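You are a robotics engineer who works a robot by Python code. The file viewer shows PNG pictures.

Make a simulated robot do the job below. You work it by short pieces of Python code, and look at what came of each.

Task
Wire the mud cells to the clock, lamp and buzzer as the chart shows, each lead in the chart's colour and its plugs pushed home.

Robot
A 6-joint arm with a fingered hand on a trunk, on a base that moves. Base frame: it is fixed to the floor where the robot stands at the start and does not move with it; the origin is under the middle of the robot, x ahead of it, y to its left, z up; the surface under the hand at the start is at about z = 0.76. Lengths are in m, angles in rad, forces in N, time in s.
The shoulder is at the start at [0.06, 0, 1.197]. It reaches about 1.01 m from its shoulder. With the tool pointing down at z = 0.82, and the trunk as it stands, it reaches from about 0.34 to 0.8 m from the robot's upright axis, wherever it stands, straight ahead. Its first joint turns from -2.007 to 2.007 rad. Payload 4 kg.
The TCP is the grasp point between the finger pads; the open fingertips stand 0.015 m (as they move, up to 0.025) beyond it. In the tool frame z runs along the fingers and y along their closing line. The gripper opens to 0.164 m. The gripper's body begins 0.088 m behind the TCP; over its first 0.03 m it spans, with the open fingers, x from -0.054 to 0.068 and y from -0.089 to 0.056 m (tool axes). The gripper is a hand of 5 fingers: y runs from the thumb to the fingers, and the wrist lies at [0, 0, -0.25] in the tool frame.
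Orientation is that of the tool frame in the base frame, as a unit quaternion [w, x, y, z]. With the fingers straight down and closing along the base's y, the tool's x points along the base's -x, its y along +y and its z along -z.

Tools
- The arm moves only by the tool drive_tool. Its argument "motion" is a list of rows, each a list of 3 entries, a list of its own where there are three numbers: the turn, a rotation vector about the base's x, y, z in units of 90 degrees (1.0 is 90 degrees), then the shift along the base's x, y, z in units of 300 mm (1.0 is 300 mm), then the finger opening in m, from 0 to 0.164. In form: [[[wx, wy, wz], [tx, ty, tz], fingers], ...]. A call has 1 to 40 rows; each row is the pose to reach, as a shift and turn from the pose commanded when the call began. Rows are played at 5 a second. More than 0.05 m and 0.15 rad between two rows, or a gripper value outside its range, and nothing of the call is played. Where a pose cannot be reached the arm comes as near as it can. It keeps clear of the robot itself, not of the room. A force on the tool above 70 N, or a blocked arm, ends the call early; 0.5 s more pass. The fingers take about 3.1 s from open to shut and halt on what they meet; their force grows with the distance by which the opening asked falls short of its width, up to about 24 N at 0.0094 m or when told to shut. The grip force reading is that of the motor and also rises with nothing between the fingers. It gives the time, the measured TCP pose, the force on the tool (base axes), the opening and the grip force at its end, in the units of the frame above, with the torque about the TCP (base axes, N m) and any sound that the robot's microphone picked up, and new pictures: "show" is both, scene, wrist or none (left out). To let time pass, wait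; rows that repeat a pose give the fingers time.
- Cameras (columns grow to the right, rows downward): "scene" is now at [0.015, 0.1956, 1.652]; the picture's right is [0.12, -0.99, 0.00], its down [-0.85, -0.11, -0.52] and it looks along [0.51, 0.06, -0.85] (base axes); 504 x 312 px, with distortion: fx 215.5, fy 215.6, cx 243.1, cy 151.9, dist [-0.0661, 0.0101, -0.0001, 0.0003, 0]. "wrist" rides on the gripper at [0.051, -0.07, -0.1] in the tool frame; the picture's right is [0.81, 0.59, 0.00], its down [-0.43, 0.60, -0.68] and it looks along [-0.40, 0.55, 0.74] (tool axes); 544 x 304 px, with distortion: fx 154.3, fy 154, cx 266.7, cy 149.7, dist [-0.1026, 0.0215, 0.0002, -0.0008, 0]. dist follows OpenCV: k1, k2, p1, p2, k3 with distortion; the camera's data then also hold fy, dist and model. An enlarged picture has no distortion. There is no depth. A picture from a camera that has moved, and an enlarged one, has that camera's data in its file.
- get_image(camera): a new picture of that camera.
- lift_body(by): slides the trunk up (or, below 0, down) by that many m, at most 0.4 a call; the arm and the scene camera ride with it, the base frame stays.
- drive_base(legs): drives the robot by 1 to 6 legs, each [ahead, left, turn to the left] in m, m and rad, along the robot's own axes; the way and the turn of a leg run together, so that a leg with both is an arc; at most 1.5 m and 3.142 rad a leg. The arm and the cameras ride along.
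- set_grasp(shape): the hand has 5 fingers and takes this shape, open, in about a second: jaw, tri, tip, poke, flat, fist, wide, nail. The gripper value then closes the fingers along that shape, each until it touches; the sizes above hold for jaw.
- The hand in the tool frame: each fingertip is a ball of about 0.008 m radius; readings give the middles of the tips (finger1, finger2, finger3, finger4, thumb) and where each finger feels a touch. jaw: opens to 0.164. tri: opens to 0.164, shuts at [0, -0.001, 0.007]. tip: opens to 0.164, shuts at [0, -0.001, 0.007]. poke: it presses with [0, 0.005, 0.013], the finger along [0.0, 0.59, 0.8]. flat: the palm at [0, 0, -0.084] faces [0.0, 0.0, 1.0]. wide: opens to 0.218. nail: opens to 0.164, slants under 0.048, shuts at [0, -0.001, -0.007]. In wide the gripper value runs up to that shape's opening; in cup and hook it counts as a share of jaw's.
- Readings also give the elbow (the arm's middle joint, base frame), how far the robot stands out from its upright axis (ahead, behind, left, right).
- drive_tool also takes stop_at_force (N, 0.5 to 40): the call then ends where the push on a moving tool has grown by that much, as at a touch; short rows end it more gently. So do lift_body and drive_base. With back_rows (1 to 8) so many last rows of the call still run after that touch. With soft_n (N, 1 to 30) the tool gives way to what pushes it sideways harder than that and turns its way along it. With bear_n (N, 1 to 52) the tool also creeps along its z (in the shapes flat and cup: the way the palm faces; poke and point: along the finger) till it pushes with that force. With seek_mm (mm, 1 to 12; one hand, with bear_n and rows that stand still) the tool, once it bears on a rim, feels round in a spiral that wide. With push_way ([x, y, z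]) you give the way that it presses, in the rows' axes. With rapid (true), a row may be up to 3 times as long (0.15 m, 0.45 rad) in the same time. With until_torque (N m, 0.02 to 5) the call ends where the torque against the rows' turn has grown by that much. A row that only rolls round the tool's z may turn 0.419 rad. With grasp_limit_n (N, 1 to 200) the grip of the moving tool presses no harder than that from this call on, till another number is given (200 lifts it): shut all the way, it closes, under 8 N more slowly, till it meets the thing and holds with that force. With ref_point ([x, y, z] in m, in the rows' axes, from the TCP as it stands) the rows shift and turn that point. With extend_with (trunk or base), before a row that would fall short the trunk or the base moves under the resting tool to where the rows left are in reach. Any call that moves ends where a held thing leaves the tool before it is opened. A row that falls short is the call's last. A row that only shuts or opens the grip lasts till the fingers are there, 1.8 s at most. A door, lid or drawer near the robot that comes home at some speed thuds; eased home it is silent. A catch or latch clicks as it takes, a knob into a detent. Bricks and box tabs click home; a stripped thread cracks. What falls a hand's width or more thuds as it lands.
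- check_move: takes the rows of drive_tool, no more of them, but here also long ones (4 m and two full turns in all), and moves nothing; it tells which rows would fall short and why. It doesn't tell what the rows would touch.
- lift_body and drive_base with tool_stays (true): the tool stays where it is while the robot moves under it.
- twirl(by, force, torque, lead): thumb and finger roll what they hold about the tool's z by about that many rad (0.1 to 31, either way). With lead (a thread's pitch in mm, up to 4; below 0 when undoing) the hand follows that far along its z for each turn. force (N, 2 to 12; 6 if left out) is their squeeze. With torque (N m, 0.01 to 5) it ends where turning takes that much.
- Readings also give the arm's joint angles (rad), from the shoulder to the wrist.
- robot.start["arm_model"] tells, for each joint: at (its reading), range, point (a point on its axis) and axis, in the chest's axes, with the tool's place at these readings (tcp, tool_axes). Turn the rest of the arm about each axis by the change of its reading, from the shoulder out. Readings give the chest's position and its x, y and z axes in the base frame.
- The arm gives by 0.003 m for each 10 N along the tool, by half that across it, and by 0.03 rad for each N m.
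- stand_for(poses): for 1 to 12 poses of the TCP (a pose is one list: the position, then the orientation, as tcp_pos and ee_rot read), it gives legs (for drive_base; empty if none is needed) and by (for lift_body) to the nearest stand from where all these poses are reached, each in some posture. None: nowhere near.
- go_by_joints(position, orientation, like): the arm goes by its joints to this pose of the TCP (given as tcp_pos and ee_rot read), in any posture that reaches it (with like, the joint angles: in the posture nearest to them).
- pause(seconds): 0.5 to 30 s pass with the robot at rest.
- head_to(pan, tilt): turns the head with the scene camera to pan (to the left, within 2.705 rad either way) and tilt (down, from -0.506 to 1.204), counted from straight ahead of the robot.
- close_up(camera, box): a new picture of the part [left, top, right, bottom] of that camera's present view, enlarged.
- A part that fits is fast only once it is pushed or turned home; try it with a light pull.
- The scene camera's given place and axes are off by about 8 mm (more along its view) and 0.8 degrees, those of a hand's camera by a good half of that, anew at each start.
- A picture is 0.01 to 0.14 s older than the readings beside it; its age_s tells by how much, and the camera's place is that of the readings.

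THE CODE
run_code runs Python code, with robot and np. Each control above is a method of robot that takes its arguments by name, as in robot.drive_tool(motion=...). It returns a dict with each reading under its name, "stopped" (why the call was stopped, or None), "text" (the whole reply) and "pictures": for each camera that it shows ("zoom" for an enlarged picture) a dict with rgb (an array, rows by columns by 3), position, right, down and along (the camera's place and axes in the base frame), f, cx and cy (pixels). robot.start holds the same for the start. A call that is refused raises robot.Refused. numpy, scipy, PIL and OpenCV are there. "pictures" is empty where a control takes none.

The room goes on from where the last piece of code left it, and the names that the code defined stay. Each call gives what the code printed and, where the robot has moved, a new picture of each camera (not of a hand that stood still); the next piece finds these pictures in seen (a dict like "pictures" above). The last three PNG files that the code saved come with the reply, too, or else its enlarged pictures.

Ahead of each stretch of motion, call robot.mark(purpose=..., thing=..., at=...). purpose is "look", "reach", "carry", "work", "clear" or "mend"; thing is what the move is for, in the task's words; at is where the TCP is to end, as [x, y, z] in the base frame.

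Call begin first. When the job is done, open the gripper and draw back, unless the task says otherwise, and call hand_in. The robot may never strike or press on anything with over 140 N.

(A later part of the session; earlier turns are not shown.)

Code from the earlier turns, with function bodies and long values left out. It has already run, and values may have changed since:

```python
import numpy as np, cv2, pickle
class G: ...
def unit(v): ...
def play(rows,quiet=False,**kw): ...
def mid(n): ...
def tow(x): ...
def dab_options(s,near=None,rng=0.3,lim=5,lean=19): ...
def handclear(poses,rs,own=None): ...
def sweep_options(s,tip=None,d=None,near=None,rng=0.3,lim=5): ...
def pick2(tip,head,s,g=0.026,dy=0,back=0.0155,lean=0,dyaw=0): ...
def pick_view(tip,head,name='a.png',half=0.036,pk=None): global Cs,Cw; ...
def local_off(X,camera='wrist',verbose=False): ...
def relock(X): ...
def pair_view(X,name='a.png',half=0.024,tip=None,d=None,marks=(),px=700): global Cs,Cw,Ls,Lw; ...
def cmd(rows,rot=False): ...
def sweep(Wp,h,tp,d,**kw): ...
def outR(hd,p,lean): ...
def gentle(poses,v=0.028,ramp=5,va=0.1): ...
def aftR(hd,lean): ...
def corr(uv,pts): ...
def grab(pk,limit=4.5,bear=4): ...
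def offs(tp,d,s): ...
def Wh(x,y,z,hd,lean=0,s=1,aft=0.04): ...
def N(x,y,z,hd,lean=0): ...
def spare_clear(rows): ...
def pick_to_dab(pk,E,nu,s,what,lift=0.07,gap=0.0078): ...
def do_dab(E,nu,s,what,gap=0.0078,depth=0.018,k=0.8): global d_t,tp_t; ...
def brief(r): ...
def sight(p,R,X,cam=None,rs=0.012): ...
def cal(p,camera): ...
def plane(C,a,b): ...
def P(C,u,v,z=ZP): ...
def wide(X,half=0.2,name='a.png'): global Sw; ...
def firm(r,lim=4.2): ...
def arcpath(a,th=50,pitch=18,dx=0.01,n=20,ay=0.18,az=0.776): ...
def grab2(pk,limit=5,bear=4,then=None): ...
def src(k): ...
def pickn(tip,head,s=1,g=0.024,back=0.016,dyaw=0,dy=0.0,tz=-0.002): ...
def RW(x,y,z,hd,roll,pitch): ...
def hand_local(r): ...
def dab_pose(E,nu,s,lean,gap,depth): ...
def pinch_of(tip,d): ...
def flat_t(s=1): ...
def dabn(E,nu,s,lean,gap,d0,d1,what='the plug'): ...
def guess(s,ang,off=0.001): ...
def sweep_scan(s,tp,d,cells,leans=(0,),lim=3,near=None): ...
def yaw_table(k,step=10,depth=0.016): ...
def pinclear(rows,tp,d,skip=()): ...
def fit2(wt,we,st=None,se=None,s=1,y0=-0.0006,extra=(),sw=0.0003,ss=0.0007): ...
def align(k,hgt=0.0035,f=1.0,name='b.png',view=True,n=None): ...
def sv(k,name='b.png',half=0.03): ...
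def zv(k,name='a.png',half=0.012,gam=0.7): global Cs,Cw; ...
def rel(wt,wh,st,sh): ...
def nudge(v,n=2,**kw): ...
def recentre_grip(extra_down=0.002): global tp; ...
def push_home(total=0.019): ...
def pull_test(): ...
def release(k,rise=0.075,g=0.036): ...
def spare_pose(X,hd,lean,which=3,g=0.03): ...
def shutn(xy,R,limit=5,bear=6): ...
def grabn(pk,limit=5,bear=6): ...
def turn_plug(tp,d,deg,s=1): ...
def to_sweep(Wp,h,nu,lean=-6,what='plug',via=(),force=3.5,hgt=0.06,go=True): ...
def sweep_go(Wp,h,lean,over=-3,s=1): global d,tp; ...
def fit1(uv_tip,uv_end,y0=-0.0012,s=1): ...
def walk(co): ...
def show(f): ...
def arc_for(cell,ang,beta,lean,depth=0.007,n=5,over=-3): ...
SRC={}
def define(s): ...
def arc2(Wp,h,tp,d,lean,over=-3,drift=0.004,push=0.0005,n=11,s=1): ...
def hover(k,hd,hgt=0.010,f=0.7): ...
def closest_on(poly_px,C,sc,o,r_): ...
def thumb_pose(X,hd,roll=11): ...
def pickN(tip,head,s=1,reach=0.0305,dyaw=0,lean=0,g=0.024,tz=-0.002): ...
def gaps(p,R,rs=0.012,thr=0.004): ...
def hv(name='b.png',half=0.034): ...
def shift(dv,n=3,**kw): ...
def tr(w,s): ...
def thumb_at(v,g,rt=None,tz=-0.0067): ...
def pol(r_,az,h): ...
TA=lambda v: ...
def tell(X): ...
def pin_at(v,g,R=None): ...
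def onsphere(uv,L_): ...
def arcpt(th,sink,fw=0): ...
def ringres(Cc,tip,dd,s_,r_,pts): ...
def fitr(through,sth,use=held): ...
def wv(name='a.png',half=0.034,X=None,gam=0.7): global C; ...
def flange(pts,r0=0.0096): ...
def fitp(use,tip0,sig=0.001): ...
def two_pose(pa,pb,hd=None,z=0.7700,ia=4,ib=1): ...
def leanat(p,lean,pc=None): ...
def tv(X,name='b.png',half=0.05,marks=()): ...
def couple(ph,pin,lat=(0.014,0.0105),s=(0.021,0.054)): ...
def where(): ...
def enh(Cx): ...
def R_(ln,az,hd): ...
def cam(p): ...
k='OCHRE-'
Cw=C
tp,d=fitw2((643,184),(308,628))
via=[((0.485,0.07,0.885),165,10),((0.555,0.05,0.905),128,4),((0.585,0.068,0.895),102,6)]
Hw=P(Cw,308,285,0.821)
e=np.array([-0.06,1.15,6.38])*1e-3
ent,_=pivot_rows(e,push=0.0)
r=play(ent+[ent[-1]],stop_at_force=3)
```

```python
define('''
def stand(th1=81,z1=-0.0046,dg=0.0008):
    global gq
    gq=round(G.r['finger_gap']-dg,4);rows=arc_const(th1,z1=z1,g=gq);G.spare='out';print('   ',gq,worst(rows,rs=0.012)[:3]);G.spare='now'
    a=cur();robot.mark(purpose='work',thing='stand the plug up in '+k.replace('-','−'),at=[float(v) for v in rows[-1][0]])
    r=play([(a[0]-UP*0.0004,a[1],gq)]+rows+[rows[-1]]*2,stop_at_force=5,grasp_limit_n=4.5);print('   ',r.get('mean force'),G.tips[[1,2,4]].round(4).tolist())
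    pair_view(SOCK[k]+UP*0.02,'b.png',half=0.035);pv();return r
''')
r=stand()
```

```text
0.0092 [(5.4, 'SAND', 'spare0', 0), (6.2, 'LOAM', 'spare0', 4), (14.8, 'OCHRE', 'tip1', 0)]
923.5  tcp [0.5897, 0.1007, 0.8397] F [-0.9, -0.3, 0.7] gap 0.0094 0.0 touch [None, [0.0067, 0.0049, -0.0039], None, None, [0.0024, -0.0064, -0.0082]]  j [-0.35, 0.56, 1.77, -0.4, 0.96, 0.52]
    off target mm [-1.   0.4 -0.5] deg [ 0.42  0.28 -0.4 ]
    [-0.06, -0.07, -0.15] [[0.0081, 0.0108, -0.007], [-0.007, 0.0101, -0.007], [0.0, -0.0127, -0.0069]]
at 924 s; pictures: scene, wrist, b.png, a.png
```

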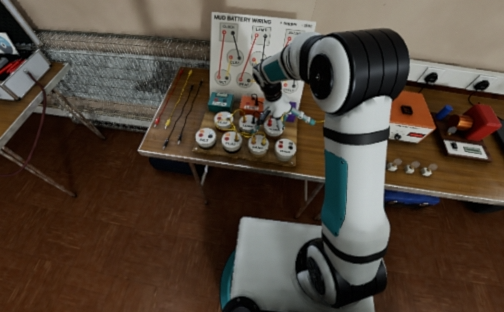

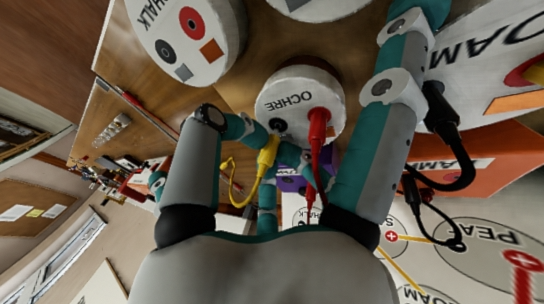

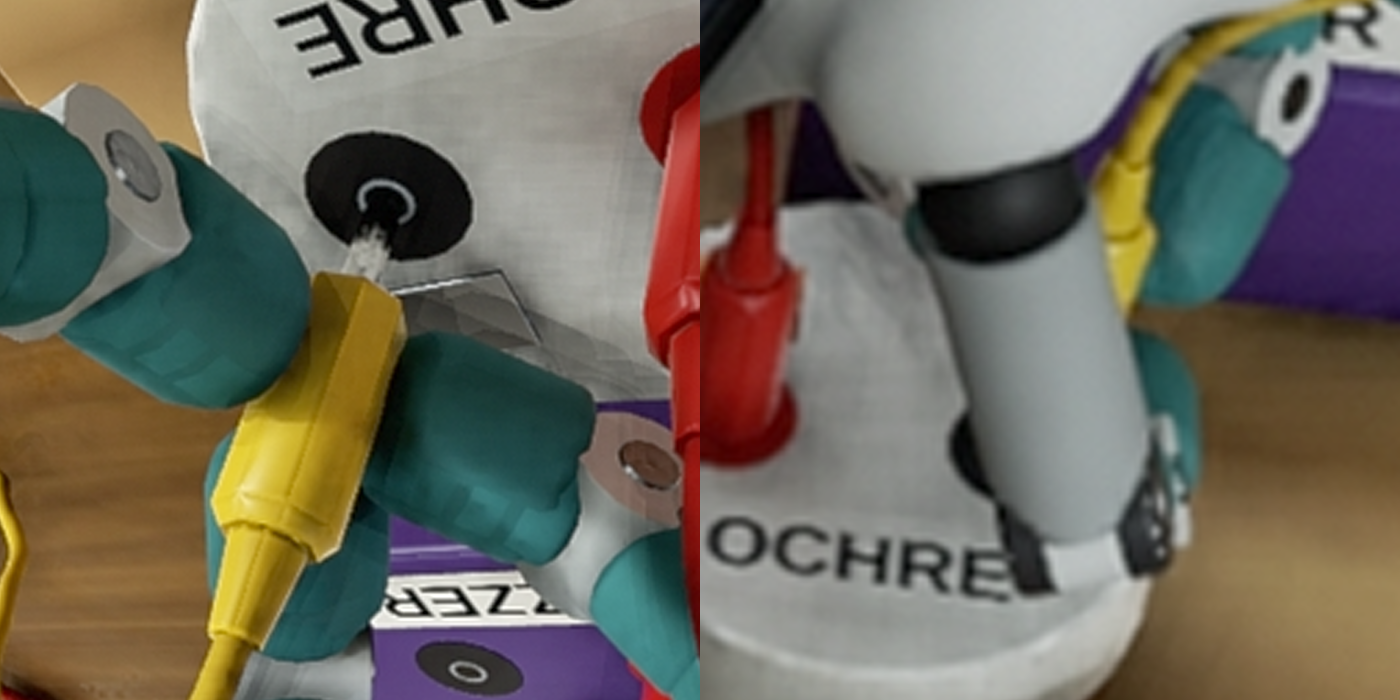

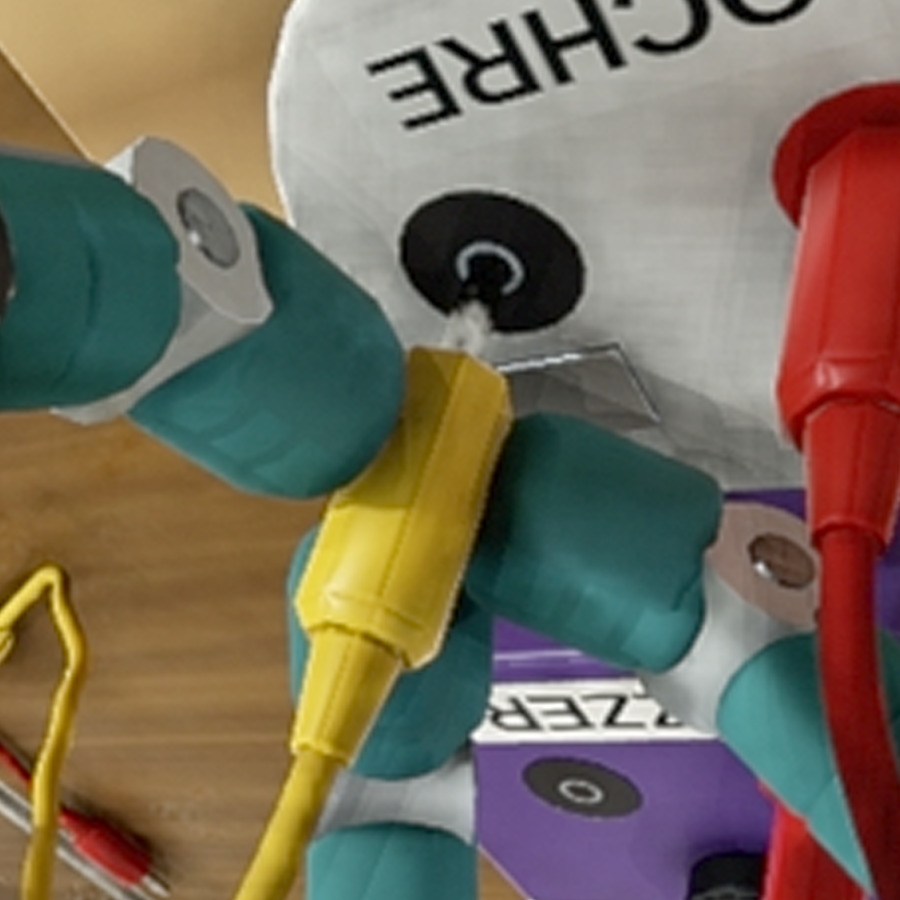

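```python
pa_,ax=fitH({'sh':[(296,605),(438,655),(375,603)],'bb':[(309,632),(402,662),(358,632)],'be':[(291,745),(350,765),(320,753)],'bot':[(511,410),(465,352),(412,350)]},rim=[(400,250),(430,203),(480,190),(550,212),(584,268),(555,322)],depth=0.004);q,s_=where()
```

```text
hole [-2.   0.1 -0. ] [-0.  -0.3 -0.   0.2 -0.2 -0.2]
depth 3.5 lean 8.2 toward -44.0 axis [ 0.104 -0.098  0.99 ] rms 0.86
axis at the tips (tool) [ 3.9 -2.4 -7.8] reach 28.5
at 924 s; pictures: b.png
```

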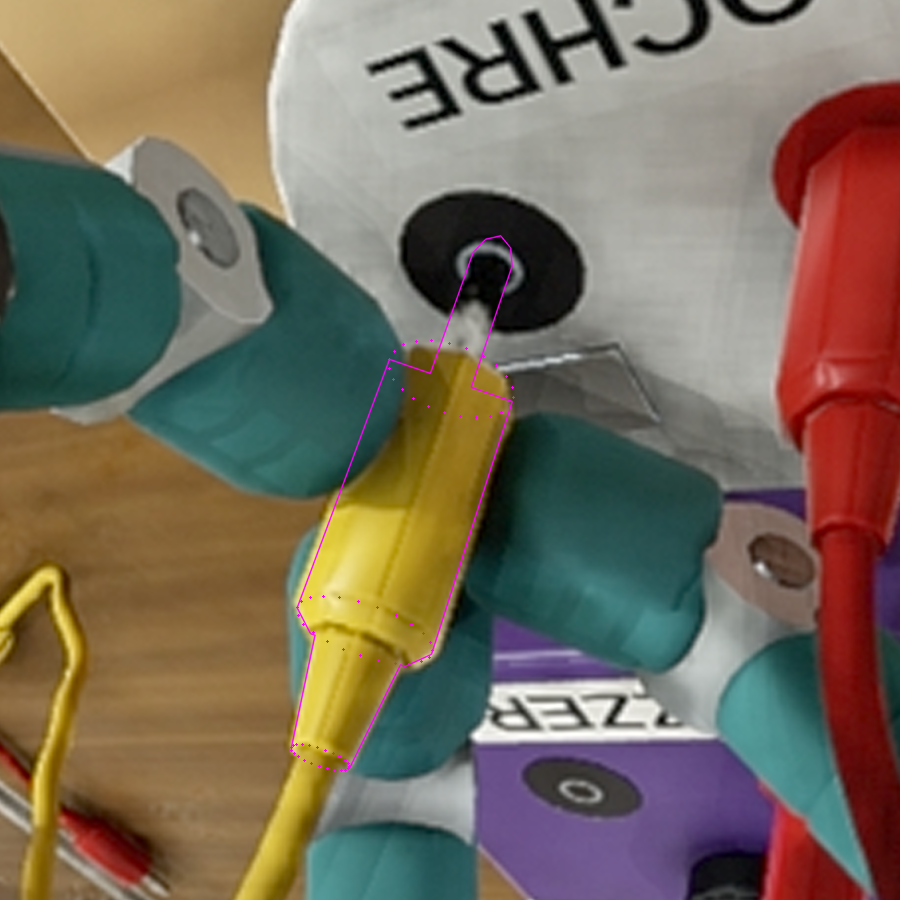

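```python
define('''
def start_in(f=0.7):
    """straightens the plug a little and pushes it into the socket's spring"""
    a=cur();sd=-ax*[1,1,0]*0.025*f
    robot.mark(purpose='work',thing='push the plug into '+k.replace('-','−'),at=[float(v) for v in a[0]+sd-UP*0.006])
    rows=[(a[0]+sd*0.5-UP*0.0008,a[1],gq),(a[0]+sd*0.85-UP*0.002,a[1],gq),(a[0]+sd*0.85-UP*0.002,a[1],0.0)]+[(a[0]+sd-UP*z_,a[1],0.0) for z_ in (0.0035,0.0052,0.0065,0.0065,0.0065)]
    G.spare='now';print('   ',worst(rows,rs=0.013)[:2])
    r=play(rows,stop_at_force=8,grasp_limit_n=9);print('   ',r.get('mean force'),G.tips[[1,2,4]].round(4).tolist());pv();return r
''')
r=start_in()
end_scan(range(90,104,2),(0,))
```

```text
[(7.8, 'SAND', 'spare0', 3), (8.5, 'LOAM', 'spare0', 5)]
926.1  tcp [0.5884, 0.1018, 0.8328] F [-0.2, 0.3, 2.8] gap 0.0071 9.1 touch [None, [0.0055, 0.0051, -0.007], [-0.0003, 0.0019, -0.0086], None, [0.0016, -0.0063, -0.0092]]  j [-0.36, 0.56, 1.77, -0.41, 0.95, 0.53]
    off target mm [-0.5 -0.2 -0.9] deg [ 0.42  0.28 -0.4 ]
    [0.21, 0.15, 2.36] [[0.0072, 0.0096, -0.0078], [-0.0042, 0.0063, -0.007], [-0.0002, -0.0122, -0.0079]]
90/+0: -0(LOAM,spare0) | 92/+0: 2(LOAM,spare0) | 94/+0: 5(LOAM,spare0) | 96/+0: 8(OCHRE,tip1) | 98/+0: 6(SAND,spare0) | 100/+0: 3(SAND,spare0) | 102/+0: 0(SAND,spare0)
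at 926 s; pictures: scene, wrist, a.png
```

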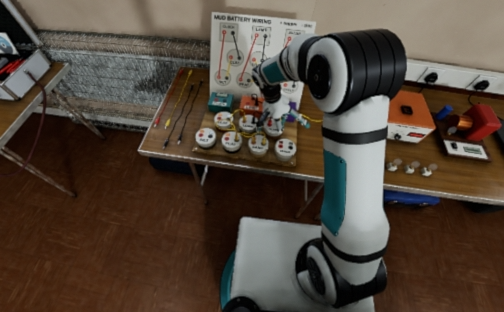

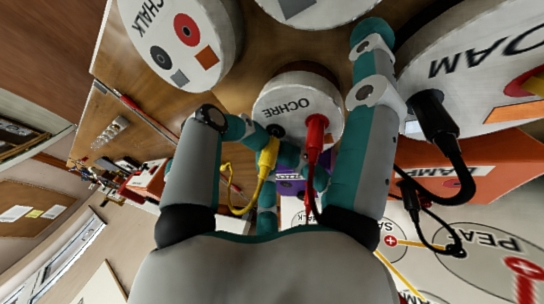

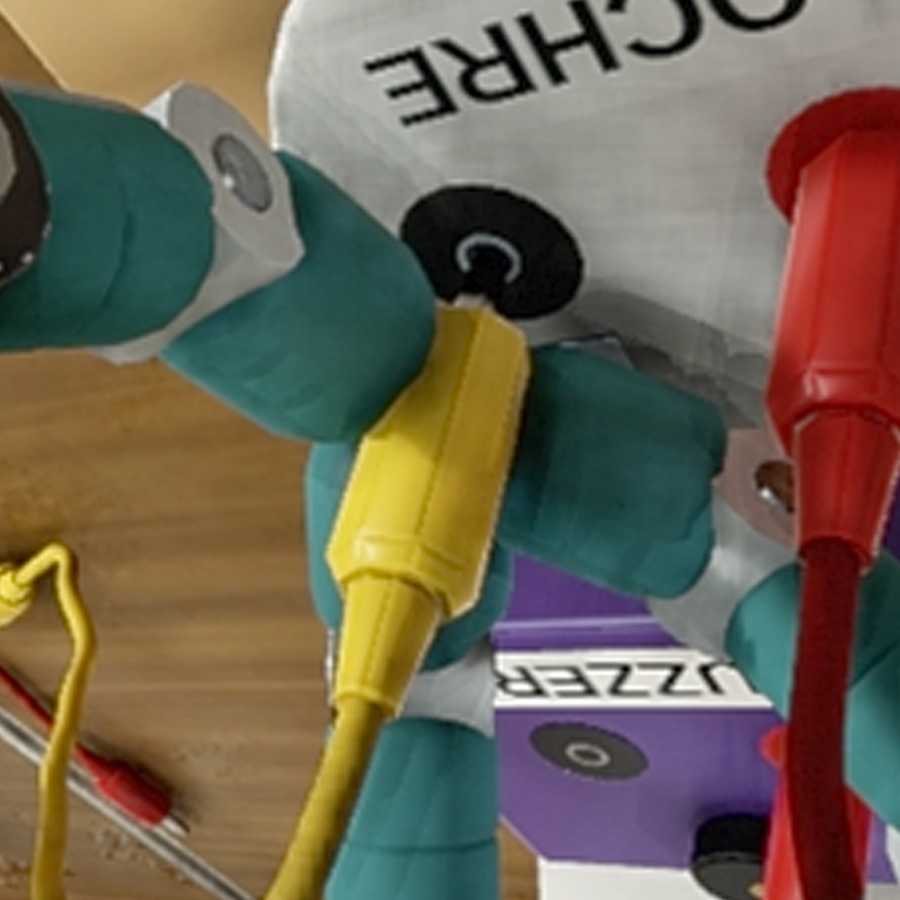

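```python
ax=unit(np.array([0.05,-0.04,1]))
r=upright(96,28.5)
```

```text
from [ 2.2 -4.3 19.3] [(6.1, 'LOAM', 'spare0', 0), (6.7, 'SAND', 'spare0', 0)]
928.8  tcp [0.5867, 0.1082, 0.8418] F [0.1, 0.5, 0.2] gap 0.0244 0.0 touch None  j [-0.21, 0.49, 1.83, 0.01, 0.83, 0.11]
    off target mm [-1.2  0.4 -0.6] deg [ 0.31  0.34 -0.32]
at 929 s; pictures: scene, wrist, a.png
```

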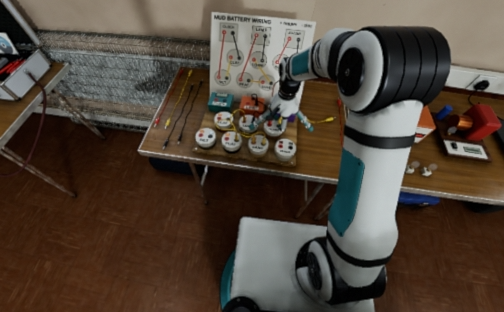

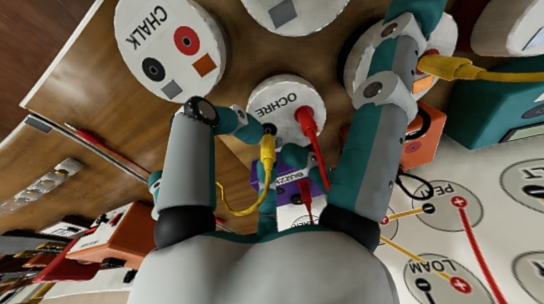

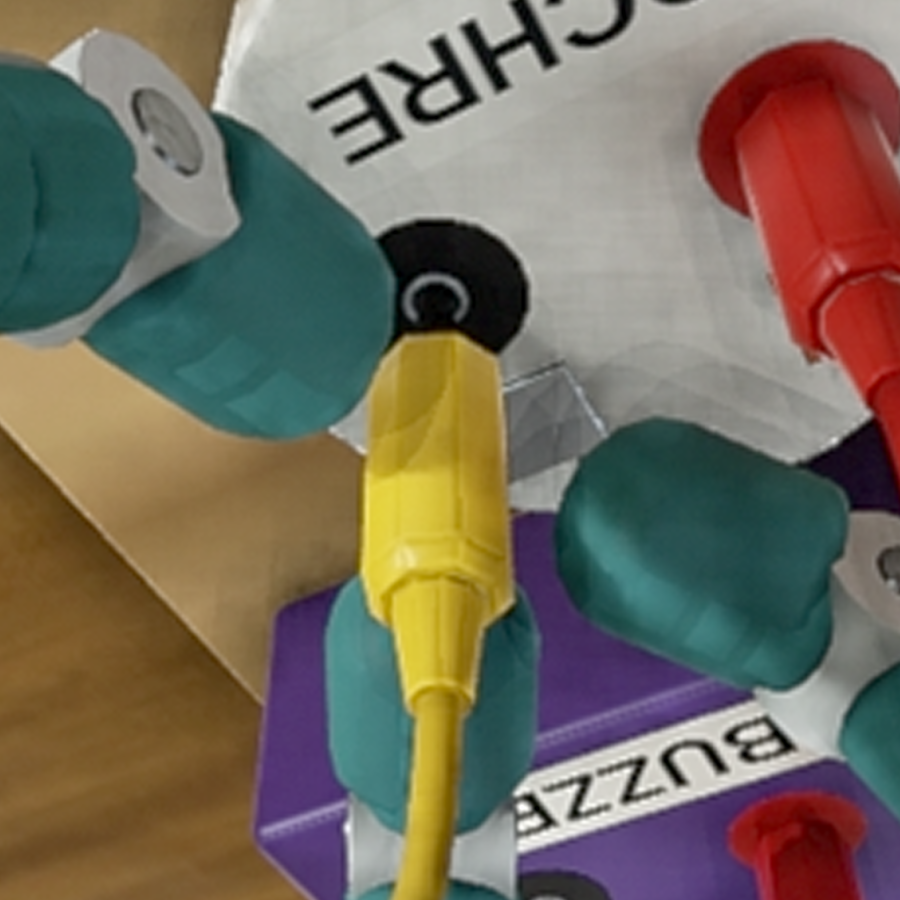

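```python
pa_,ax=fitH({'sh':[(361,575),(513,590),(437,540)],'bb':[(389,605),(484,608),(437,576)],'be':[(404,700),(474,702),(438,685)],'bot':[(499,360),(452,333),(408,335)]},rim=[(378,235),(440,218),(497,238),(528,292),(503,348)],depth=0.007);q,s_=where()
robot.mark(purpose='work',thing='push the plug home in OCHRE−',at=[0.586,0.109,0.829])
good=shut_on(q) if np.linalg.norm(q[:2])<0.006 and 0.032<s_<0.039 else False;print(good,G.tips[[1,2,4]].round(4))
if good:
    r=press(0.014,0,grip=20,stop=16)
pv()
```

```text
hole [-1.5 -0.1 -0. ] [-0.1  0.  -0.   0.  -0.1]
depth 6.7 lean 5.4 toward -28.0 axis [ 0.083 -0.045  0.996] rms 0.69
axis at the tips (tool) [-0.5  0.7 -7.8] reach 35.4
930.6  tcp [0.5885, 0.1078, 0.8411] F [-0.5, -1.3, 0.5] gap 0.0075 6.4 touch [None, [0.005, 0.0061, -0.0066], [-0.0026, 0.0048, -0.0081], None, [0.0023, -0.0076, -0.0048]]  j [-0.21, 0.49, 1.82, 0.01, 0.83, 0.11]
    off target mm [-1.1  0.3 -1.3] deg [ 0.22  0.42 -0.32]
   to the axis [-2.4  1.3  0. ]
931.7  tcp [0.588, 0.1077, 0.8403] F [-0.2, 0.0, 3.2] gap 0.0074 8.3 touch [None, [0.0047, 0.0054, -0.0072], [-0.0024, 0.0055, -0.0082], None, [0.0022, -0.0065, -0.0069]]  j [-0.21, 0.49, 1.83, 0.01, 0.83, 0.11]
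    off target mm [ 0.8 -1.   0.9] deg [ 0.22  0.42 -0.32]
True [[ 0.0069  0.0111 -0.0075]
 [-0.0063  0.0089 -0.008 ]
 [-0.0004 -0.0123 -0.0071]]
933.7  tcp [0.5871, 0.1079, 0.8279] F [-1.5, 0.5, 7.4] gap 0.0078 20.1 touch [None, [0.0043, 0.0059, -0.0041], [-0.0025, 0.0043, -0.006], None, [0.0012, -0.0064, -0.0027]] HEARD snap j [-0.21, 0.52, 1.83, 0.01, 0.8, 0.11]
    off target mm [-0.1 -0.8  2.5] deg [ 0.31  0.34 -0.32]
   tips over the socket [ 3.7 14.7 15.1  6.5 15. ] None
at 934 s; pictures: scene, wrist, b.png, a.png
```

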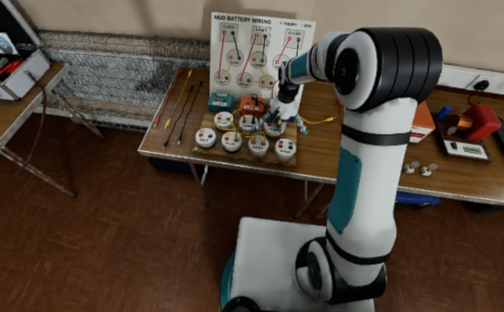

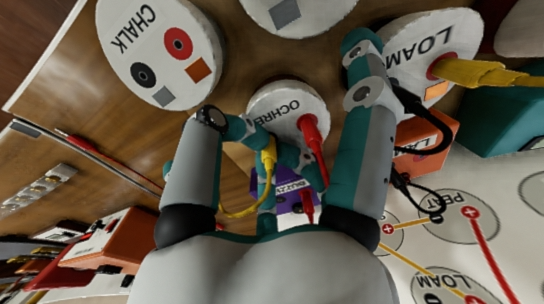

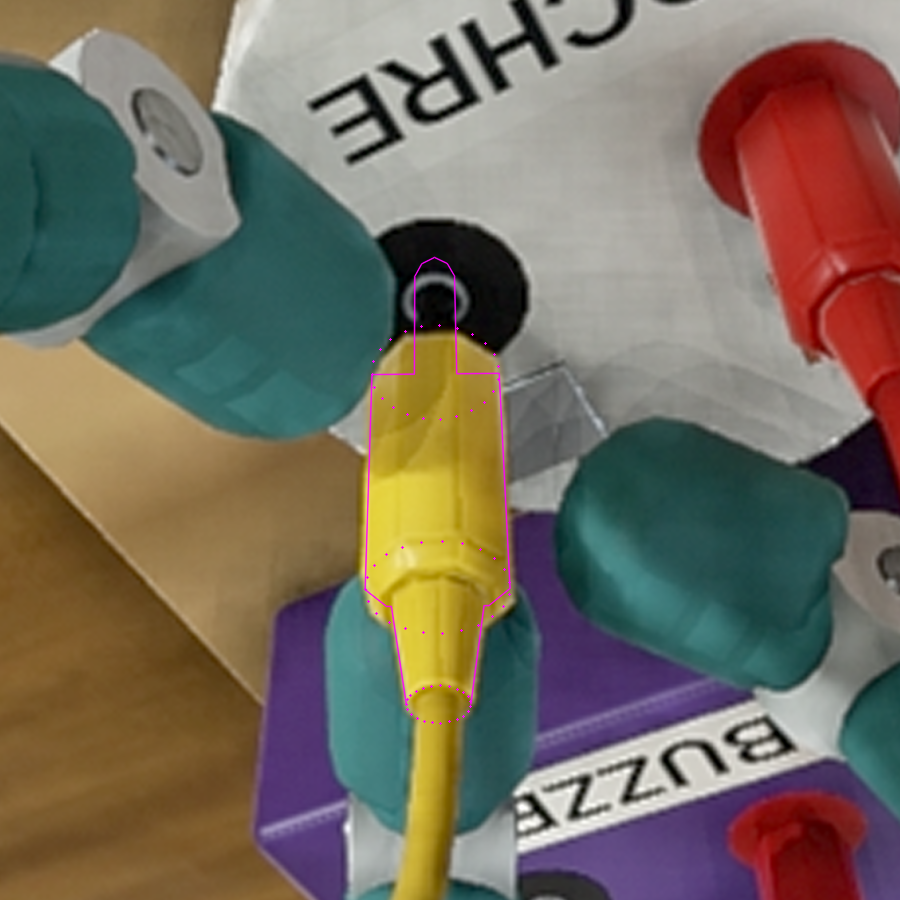

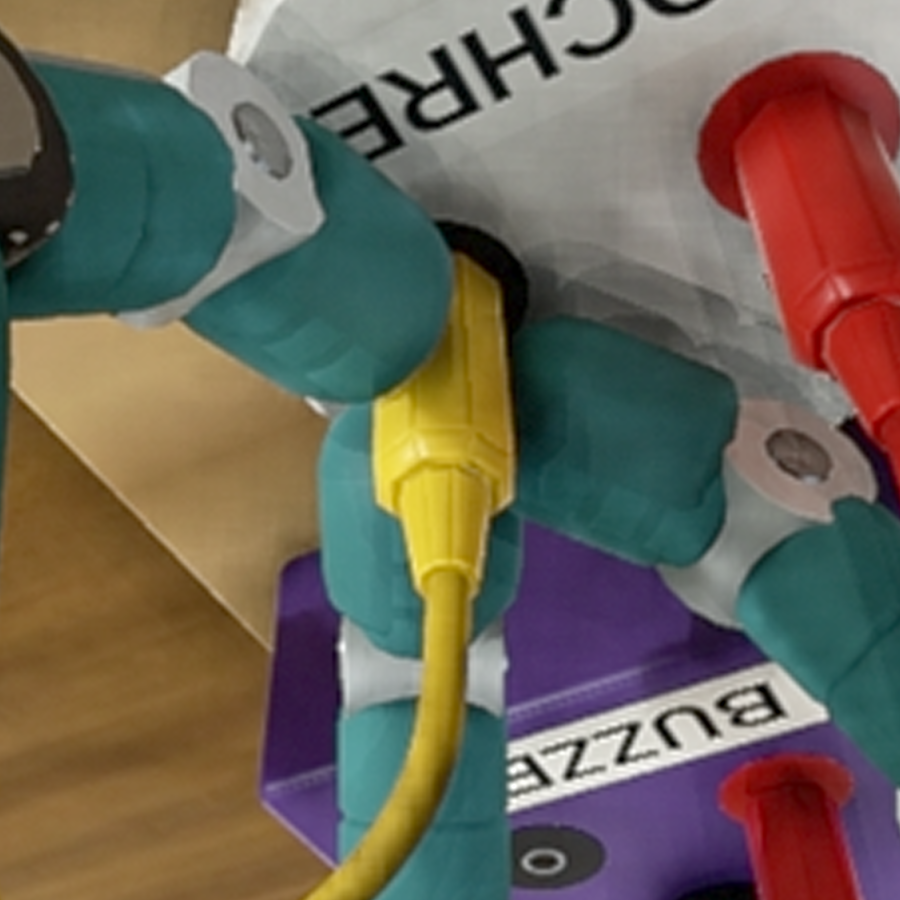

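```python
f=pull3(want=1.1)
r=reseat(0.008)
define('''
def slide_out(az,dist=0.06,z=0.068,g=0.03,hd=None,first=0.042,then=None,stop=2.0):
    a=cur();F=max(0,G.r['force'][2]);a=(a[0]+UP*F*0.0004,a[1],0.0);h0=headof(G.R);u=hvec(az);R1=downR(h0 if hd is None else hd)
    W=[(a[0],a[1],g),(a[0]+UP*first*0.6+u*0.001,downR(h0),g),(a[0]+UP*first+u*0.008,downR(h0),g),(a[0]+UP*(first+z)/2+u*dist*0.55,downR(h0),g),(a[0]+UP*z+u*dist,R1,g)]
    if then is not None: W.append((W[-1][0]+np.array(then,float),R1,g))
    rows=resample(smooth(W),vl=0.012);G.spare='out';print('   ',worst(rows[3:],rs=g/2+0.008)[:3]);G.spare='now'
    robot.mark(purpose='clear',thing='plug in '+k.replace('-','−'),at=[float(v) for v in W[-1][0]])
    r=play([a,(a[0],a[1],g)],grasp_limit_n=200,quiet=True)
    r=play(rows,stop_at_force=stop)
    if k not in G.done: G.done.append(k)
    return r
''')
wide((0.70,-0.08,0.77),0.12)
Sw0=Sw;import shutil;shutil.copy('a.png','b.png')
r=slide_out(-118,then=(0.0,-0.03,0.03))
wide((0.63,0.06,0.88),0.16)
```

```text
pull (up, Fz, rose) [(3.0, 1.8, -0.5), (4.6, 0.2, 0.1), (5.6, -0.9, -0.1), (6.6, -1.1, 1.3)] None
   reseat [-3.03, 0.1, 6.24] None
    [(15.4, 'plug OCHRE+', 'tip1', 0), (26.8, 'plug SAND+', 'spare0', 2), (29.6, 'plug SAND-', 'spare0', 4)]
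946.8  tcp [0.558, 0.0248, 0.9248] F [0.7, -0.5, -0.1] gap 0.0298 0.0 touch None  j [-0.06, 0.27, 1.91, 0.01, 0.97, -0.04]
    off target mm [-1.1 -1.   0.2] deg [ 0.22  0.42 -0.08]
at 947 s; pictures: scene, wrist, b.png, a.png
```

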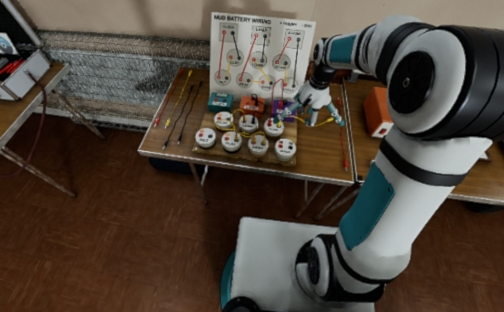

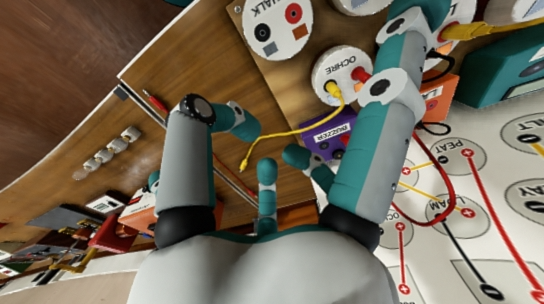

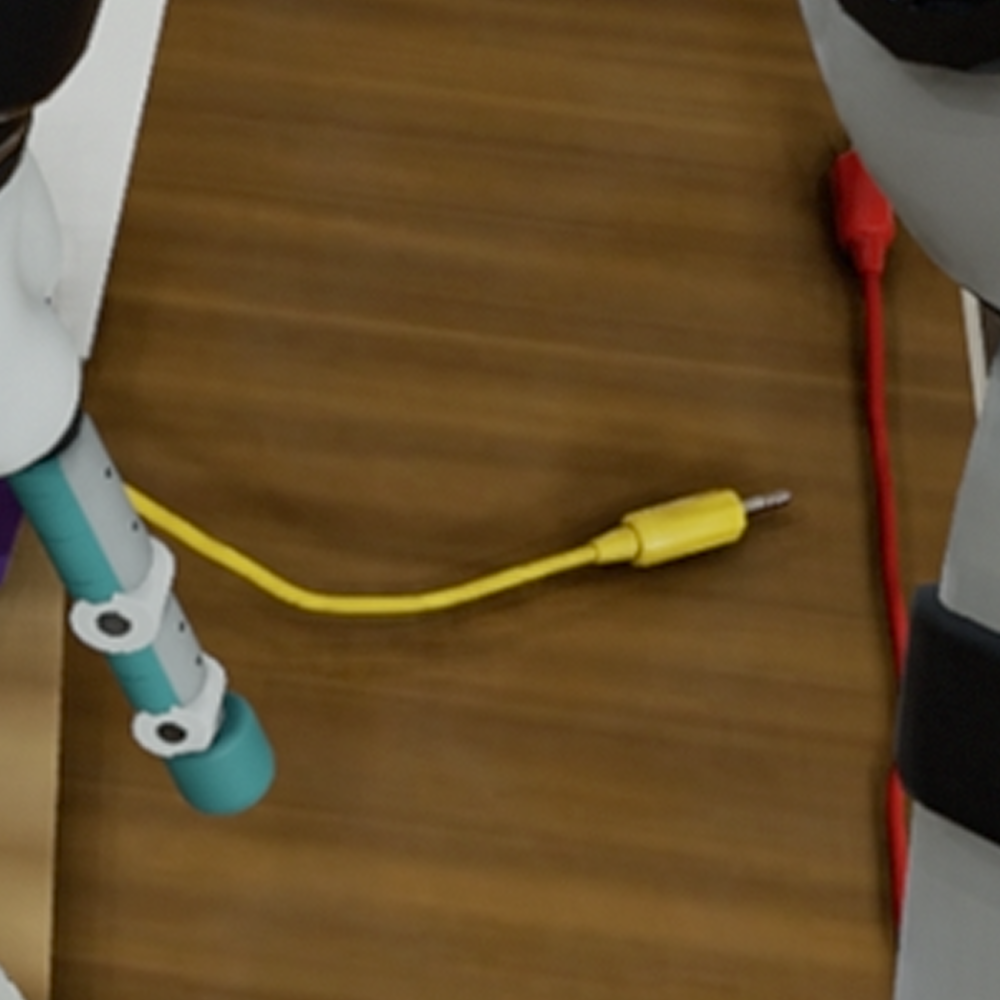

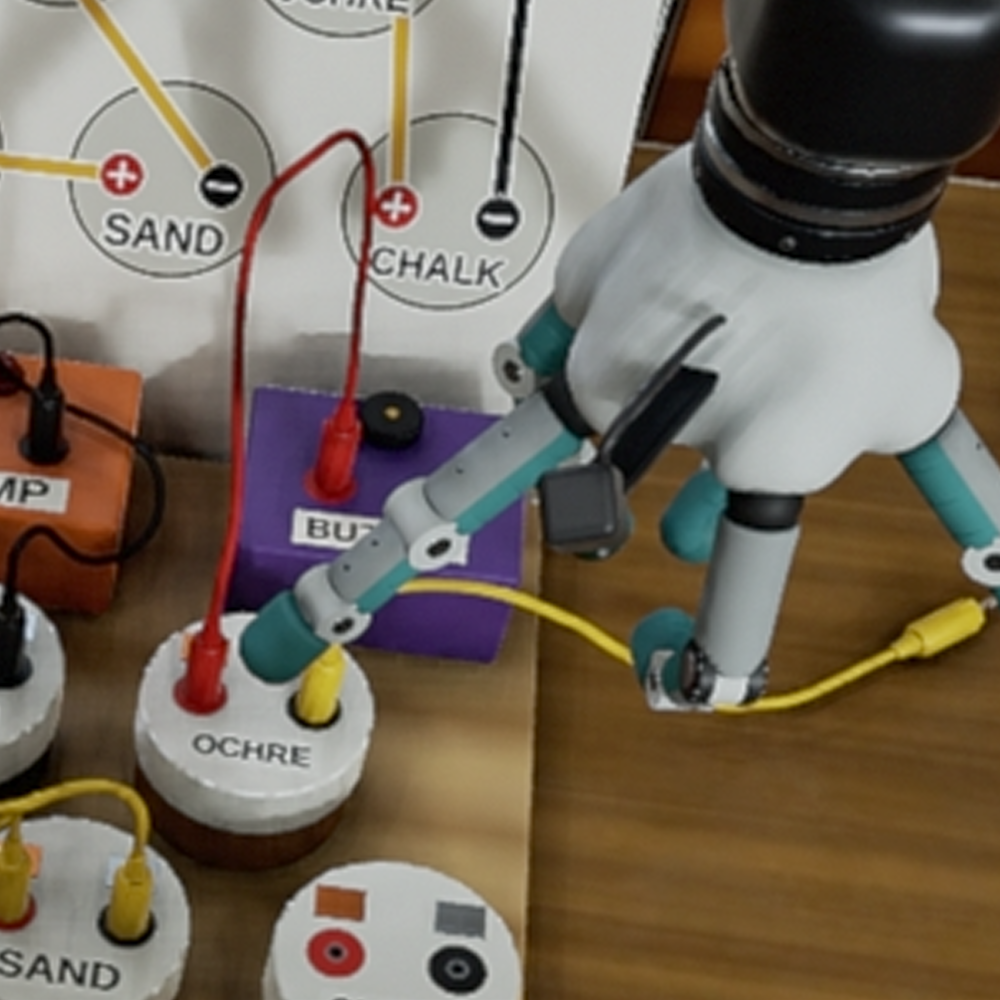

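```python
Tt=P(Sw0,791,496,0.7655);Te=P(Sw0,593,551,0.7665);Th=np.degrees(np.arctan2(*(Tt-Te)[[1,0]]));print(Tt,Te,Th,np.linalg.norm(Tt-Te),P(Sw,893,653,0.7665))
k='CHALK+'
r=approach(Tt,Th,[((0.64,-0.06,0.915),108)],'other plug of the yellow lead',s=-1,reach=0.032)
```

```text
[ 0.7146 -0.1518  0.7655] [ 0.6899 -0.1024  0.7665] -63.47442706229397 0.05521202876469944 [ 0.6833 -0.1057  0.7665]
12 0.0 [0.04, 0.07, 0.07, 0.01, 0.04, 0.09] (np.float64(0.91), np.float64(1.02)) (np.float64(-0.65), np.float64(-0.07)) [(13.1, 'supply', 'spare3', 9), (16.0, 'table', 'tip1', 11), (58.5, 'board', 'spare0', 11), (69.1, 'plug OCHRE-', 'spare0', 2)] | at the pick: t/spare0 2.2,t/fin1 5.2,t/tip1 0.0,t/fin2 5.2,t/tip2 0.0,t/spare3 2.2,t/fin4 5.2,t/tip4 0.0
949.5  tcp [0.7007, -0.1235, 0.7761] F [0.1, -0.5, 0.4] gap 0.0262 0.1 touch None  j [0.19, 0.86, 1.36, 0.0, 0.92, -0.64]
    off target mm [-0.7 -0.9 -1.1] deg [ 0.05  0.51 -0.54]
at 950 s; pictures: scene, wrist, b.png
```

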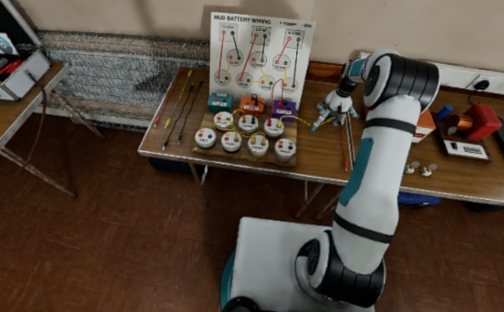

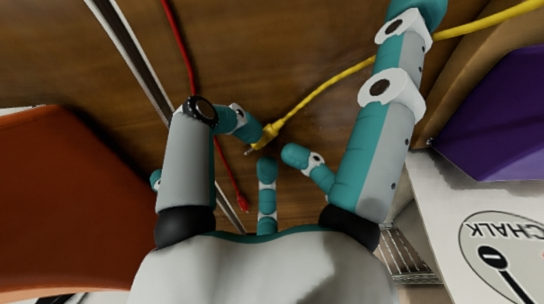

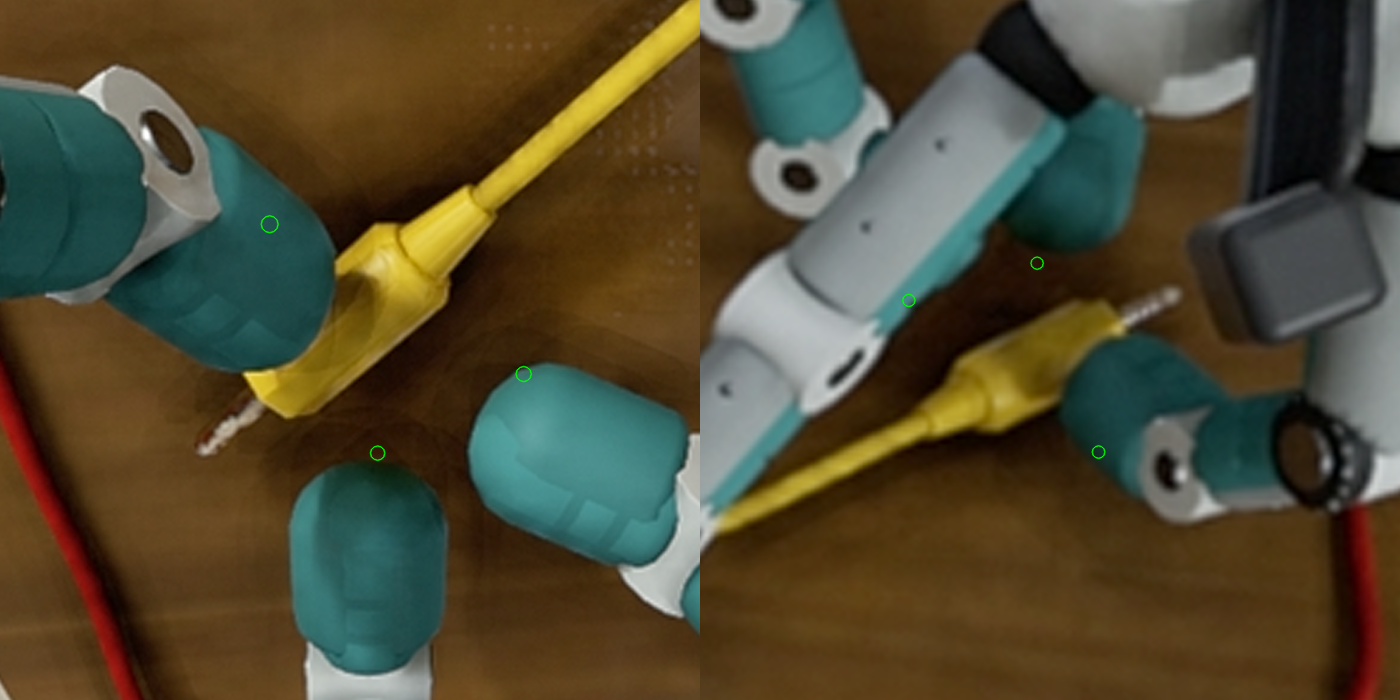

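```python
good=take((198,452),(485,198),(1181,292),(922,426),reach=0.031);print(good)
```

```text
{'wt': [0.7166, -0.1511, 0.7664], 'we': [0.6832, -0.1072, 0.7664], 'st': [0.7178, -0.1492, 0.7664], 'se': [0.6839, -0.1052, 0.7664]}
tip [ 0.7167 -0.1512  0.7664] head -52.8 length 0.0552
   shift [ -1.8  -2.3 -14.9] turn 11.3
Traceback (most recent call last):
  File "code566", line 1, in <module>
    good=take((198,452),(485,198),(1181,292),(922,426),reach=0.031);print(good)
Refused: row 1 steps farther than a row can; nothing moved
at 950 s; pictures: scene, wrist
```

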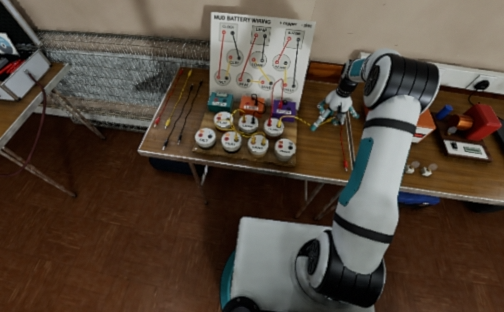

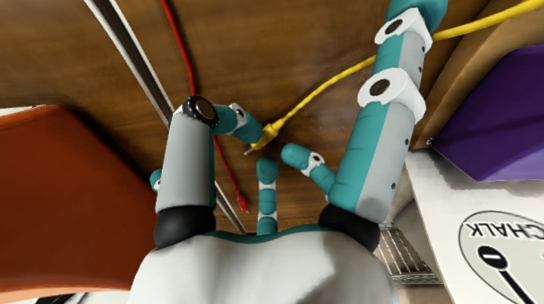

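```python
define(SRC['grab4'].replace("    r=play(rows,quiet=True)\n    if r.get('touch'): print","    a=cur();ang=(rows[0][1]*a[1].inv()).magnitude()\n    if ang>0.1:\n        n=int(np.ceil(ang/0.1));sl=Slerp([0,1],Rot.concatenate([a[1],rows[0][1]]));rows=[(a[0]+(rows[0][0]-a[0])*np.array([u,u,u*u]),sl(u),rows[0][2]) for u in np.linspace(0,1,n+1)[1:-1]]+rows\n    r=play(rows,quiet=True)\n    if r.get('touch'): print"))
pk=pickN(np.array([0.7167,-0.1512,0.7664]),-52.8,s=-1,reach=0.031,g=0.026,tz=G.tz);G.spare='out';print(gaps(pk[0],pk[1],rs=0.021,thr=0.012));G.spare='now'
good=take((198,452),(485,198),(1181,292),(922,426),reach=0.031);print(good)
```

```text
table/spare0 2.2,table/fin1 5.2,table/tip1 0.0,table/fin2 5.2,table/tip2 0.0,table/spare3 2.2,table/fin4 5.2,table/tip4 0.0
{'wt': [0.7166, -0.1511, 0.7664], 'we': [0.6832, -0.1072, 0.7664], 'st': [0.7178, -0.1492, 0.7664], 'se': [0.6839, -0.1052, 0.7664]}
tip [ 0.7167 -0.1512  0.7664] head -52.8 length 0.0552
   shift [ -1.8  -2.3 -14.9] turn 11.3
   pressed [0.7669 0.7677 0.7679] [-0.33, 0.02, 2.39] [None, [0.0121, 0.0167, -0.0004], [-0.0119, 0.0168, 0.0002], None, [0.0, -0.0218, -0.0002]]
   shut 953.2 gap 0.0125 4.9 z [0.7726 0.77   0.7686 0.7696 0.7677] [None, [0.0088, 0.0088, -0.003], [-0.008, 0.009, -0.0016], None, [0.0003, -0.0096, -0.0034]] [0.03, 0.5, 4.51]
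   eased 954.4 gap 0.0134 force 5.3 [[0.0071, 0.0059, -0.0082], [-0.0082, 0.0043, -0.0079], [0.0, -0.006, -0.0079]] GOOD
True
at 954 s; pictures: scene, wrist
```

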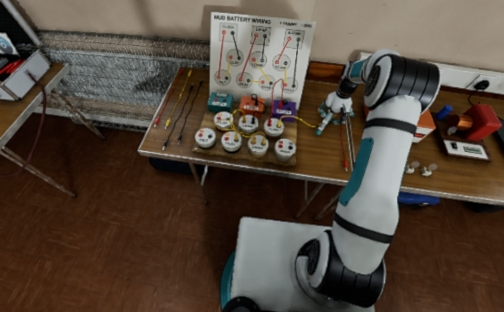

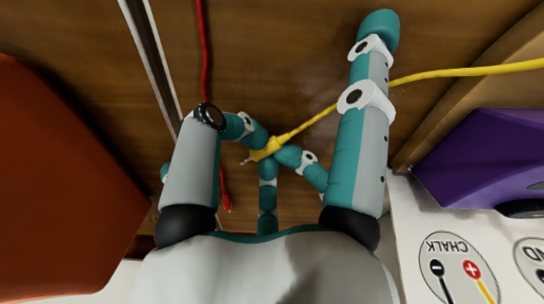

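```python
r=to_rim('CHALK',-80,[((0.66,-0.11,0.835),-62,6),((0.55,-0.025,0.87),-85,13)],'yellow plug',lean=15.5,dH=10,A=0.0215,ang=44)
```

```text
14 0.0 [0.02, 0.06, 0.08, 0.04, 0.05, 0.06] (np.float64(0.64), np.float64(1.0)) (np.float64(-0.85), np.float64(-0.4)) [(8.4, 'CHALK', 'tip1', 12), (23.7, 'table', 'spare3', 12), (33.3, 'SAND', 'spare0', 12), (33.5, 'supply', 'spare3', 0)] (24.9, 'CHALK', 12) | dab: table/spare3 2.0,CHALK/spare0 -0.8,CHALK/fin1 0.8,CHALK/tip1 0.4
957.6  tcp [0.497, 0.0224, 0.8154] F [-0.7, -0.8, -1.4] gap 0.0128 4.5 touch [None, [0.006, 0.0045, -0.0077], [-0.0063, 0.0053, -0.0082], None, [0.0005, -0.0066, -0.0089]]  j [0.1, 0.35, 2.17, 0.42, 0.7, -0.43]
    off target mm [-0.4  0.1 -1.4] deg [ 0.11  0.68 -0.15]
at 958 s; pictures: scene, wrist, b.png
```

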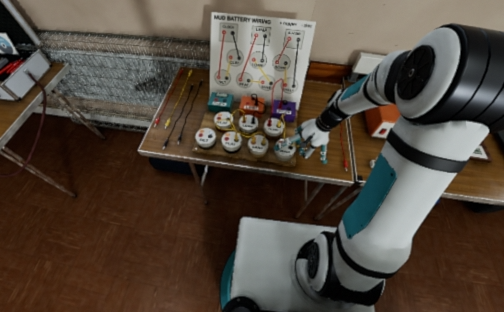

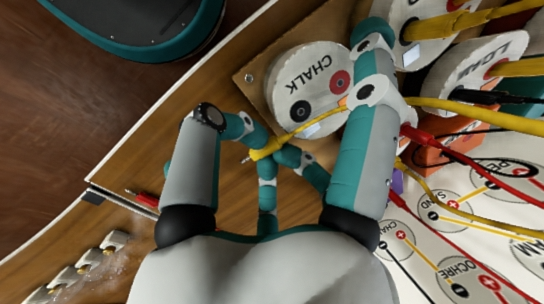

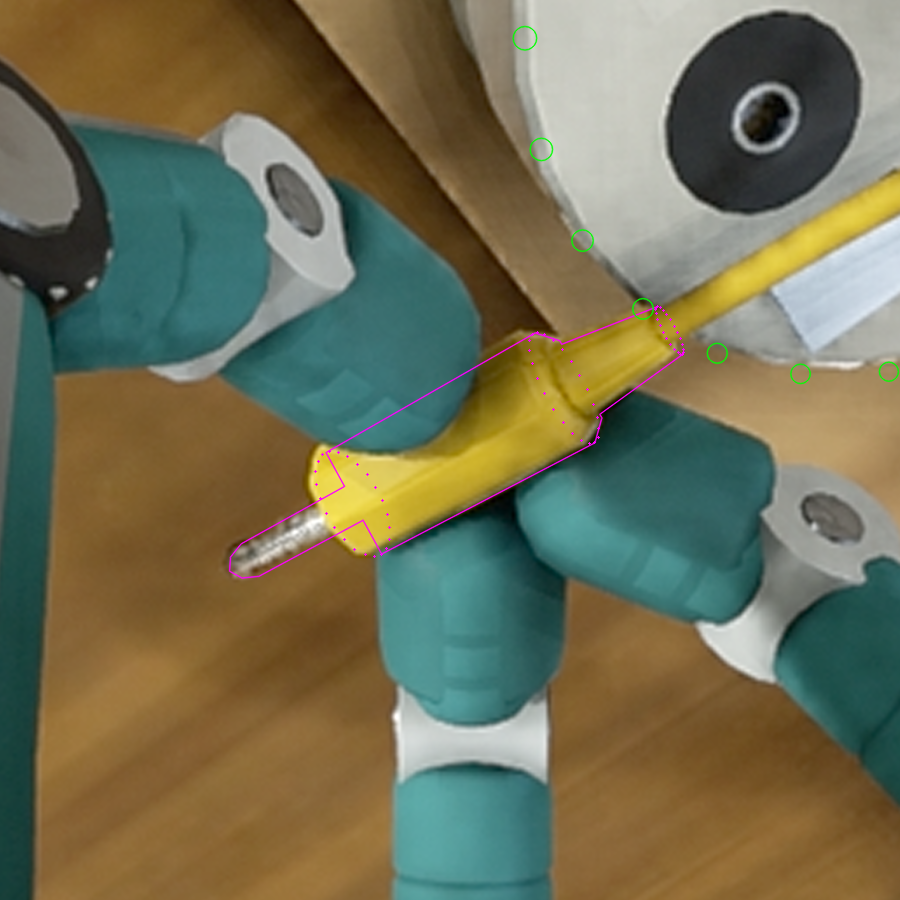

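```python
r=dab_now(A=0.0205,inward=0.0008);print(G.tips[[1,2,4]])
pose_ok=None
```

```text
table/spare3 -0.6,CHALK/spare0 -1.0,CHALK/fin1 -0.7,CHALK/tip1 -1.3,CHALK/tip4 3.3
959.9  tcp [0.4985, 0.0299, 0.7961] F [0.6, 0.4, -0.8] gap 0.012 3.1 touch [None, [0.0064, 0.0046, -0.0117], [-0.009, 0.0036, -0.003], None, [-0.0014, -0.0074, -0.009]]  j [0.08, 0.39, 2.18, 0.46, 0.64, -0.46]
    off target mm [ 0.7 -1.1 -1.3] deg [ 0.22  0.55 -0.42]
[[ 0.0082  0.0111 -0.0088]
 [-0.0082  0.011  -0.0085]
 [ 0.0002 -0.0134 -0.0081]]
at 960 s; pictures: scene, wrist, b.png
```

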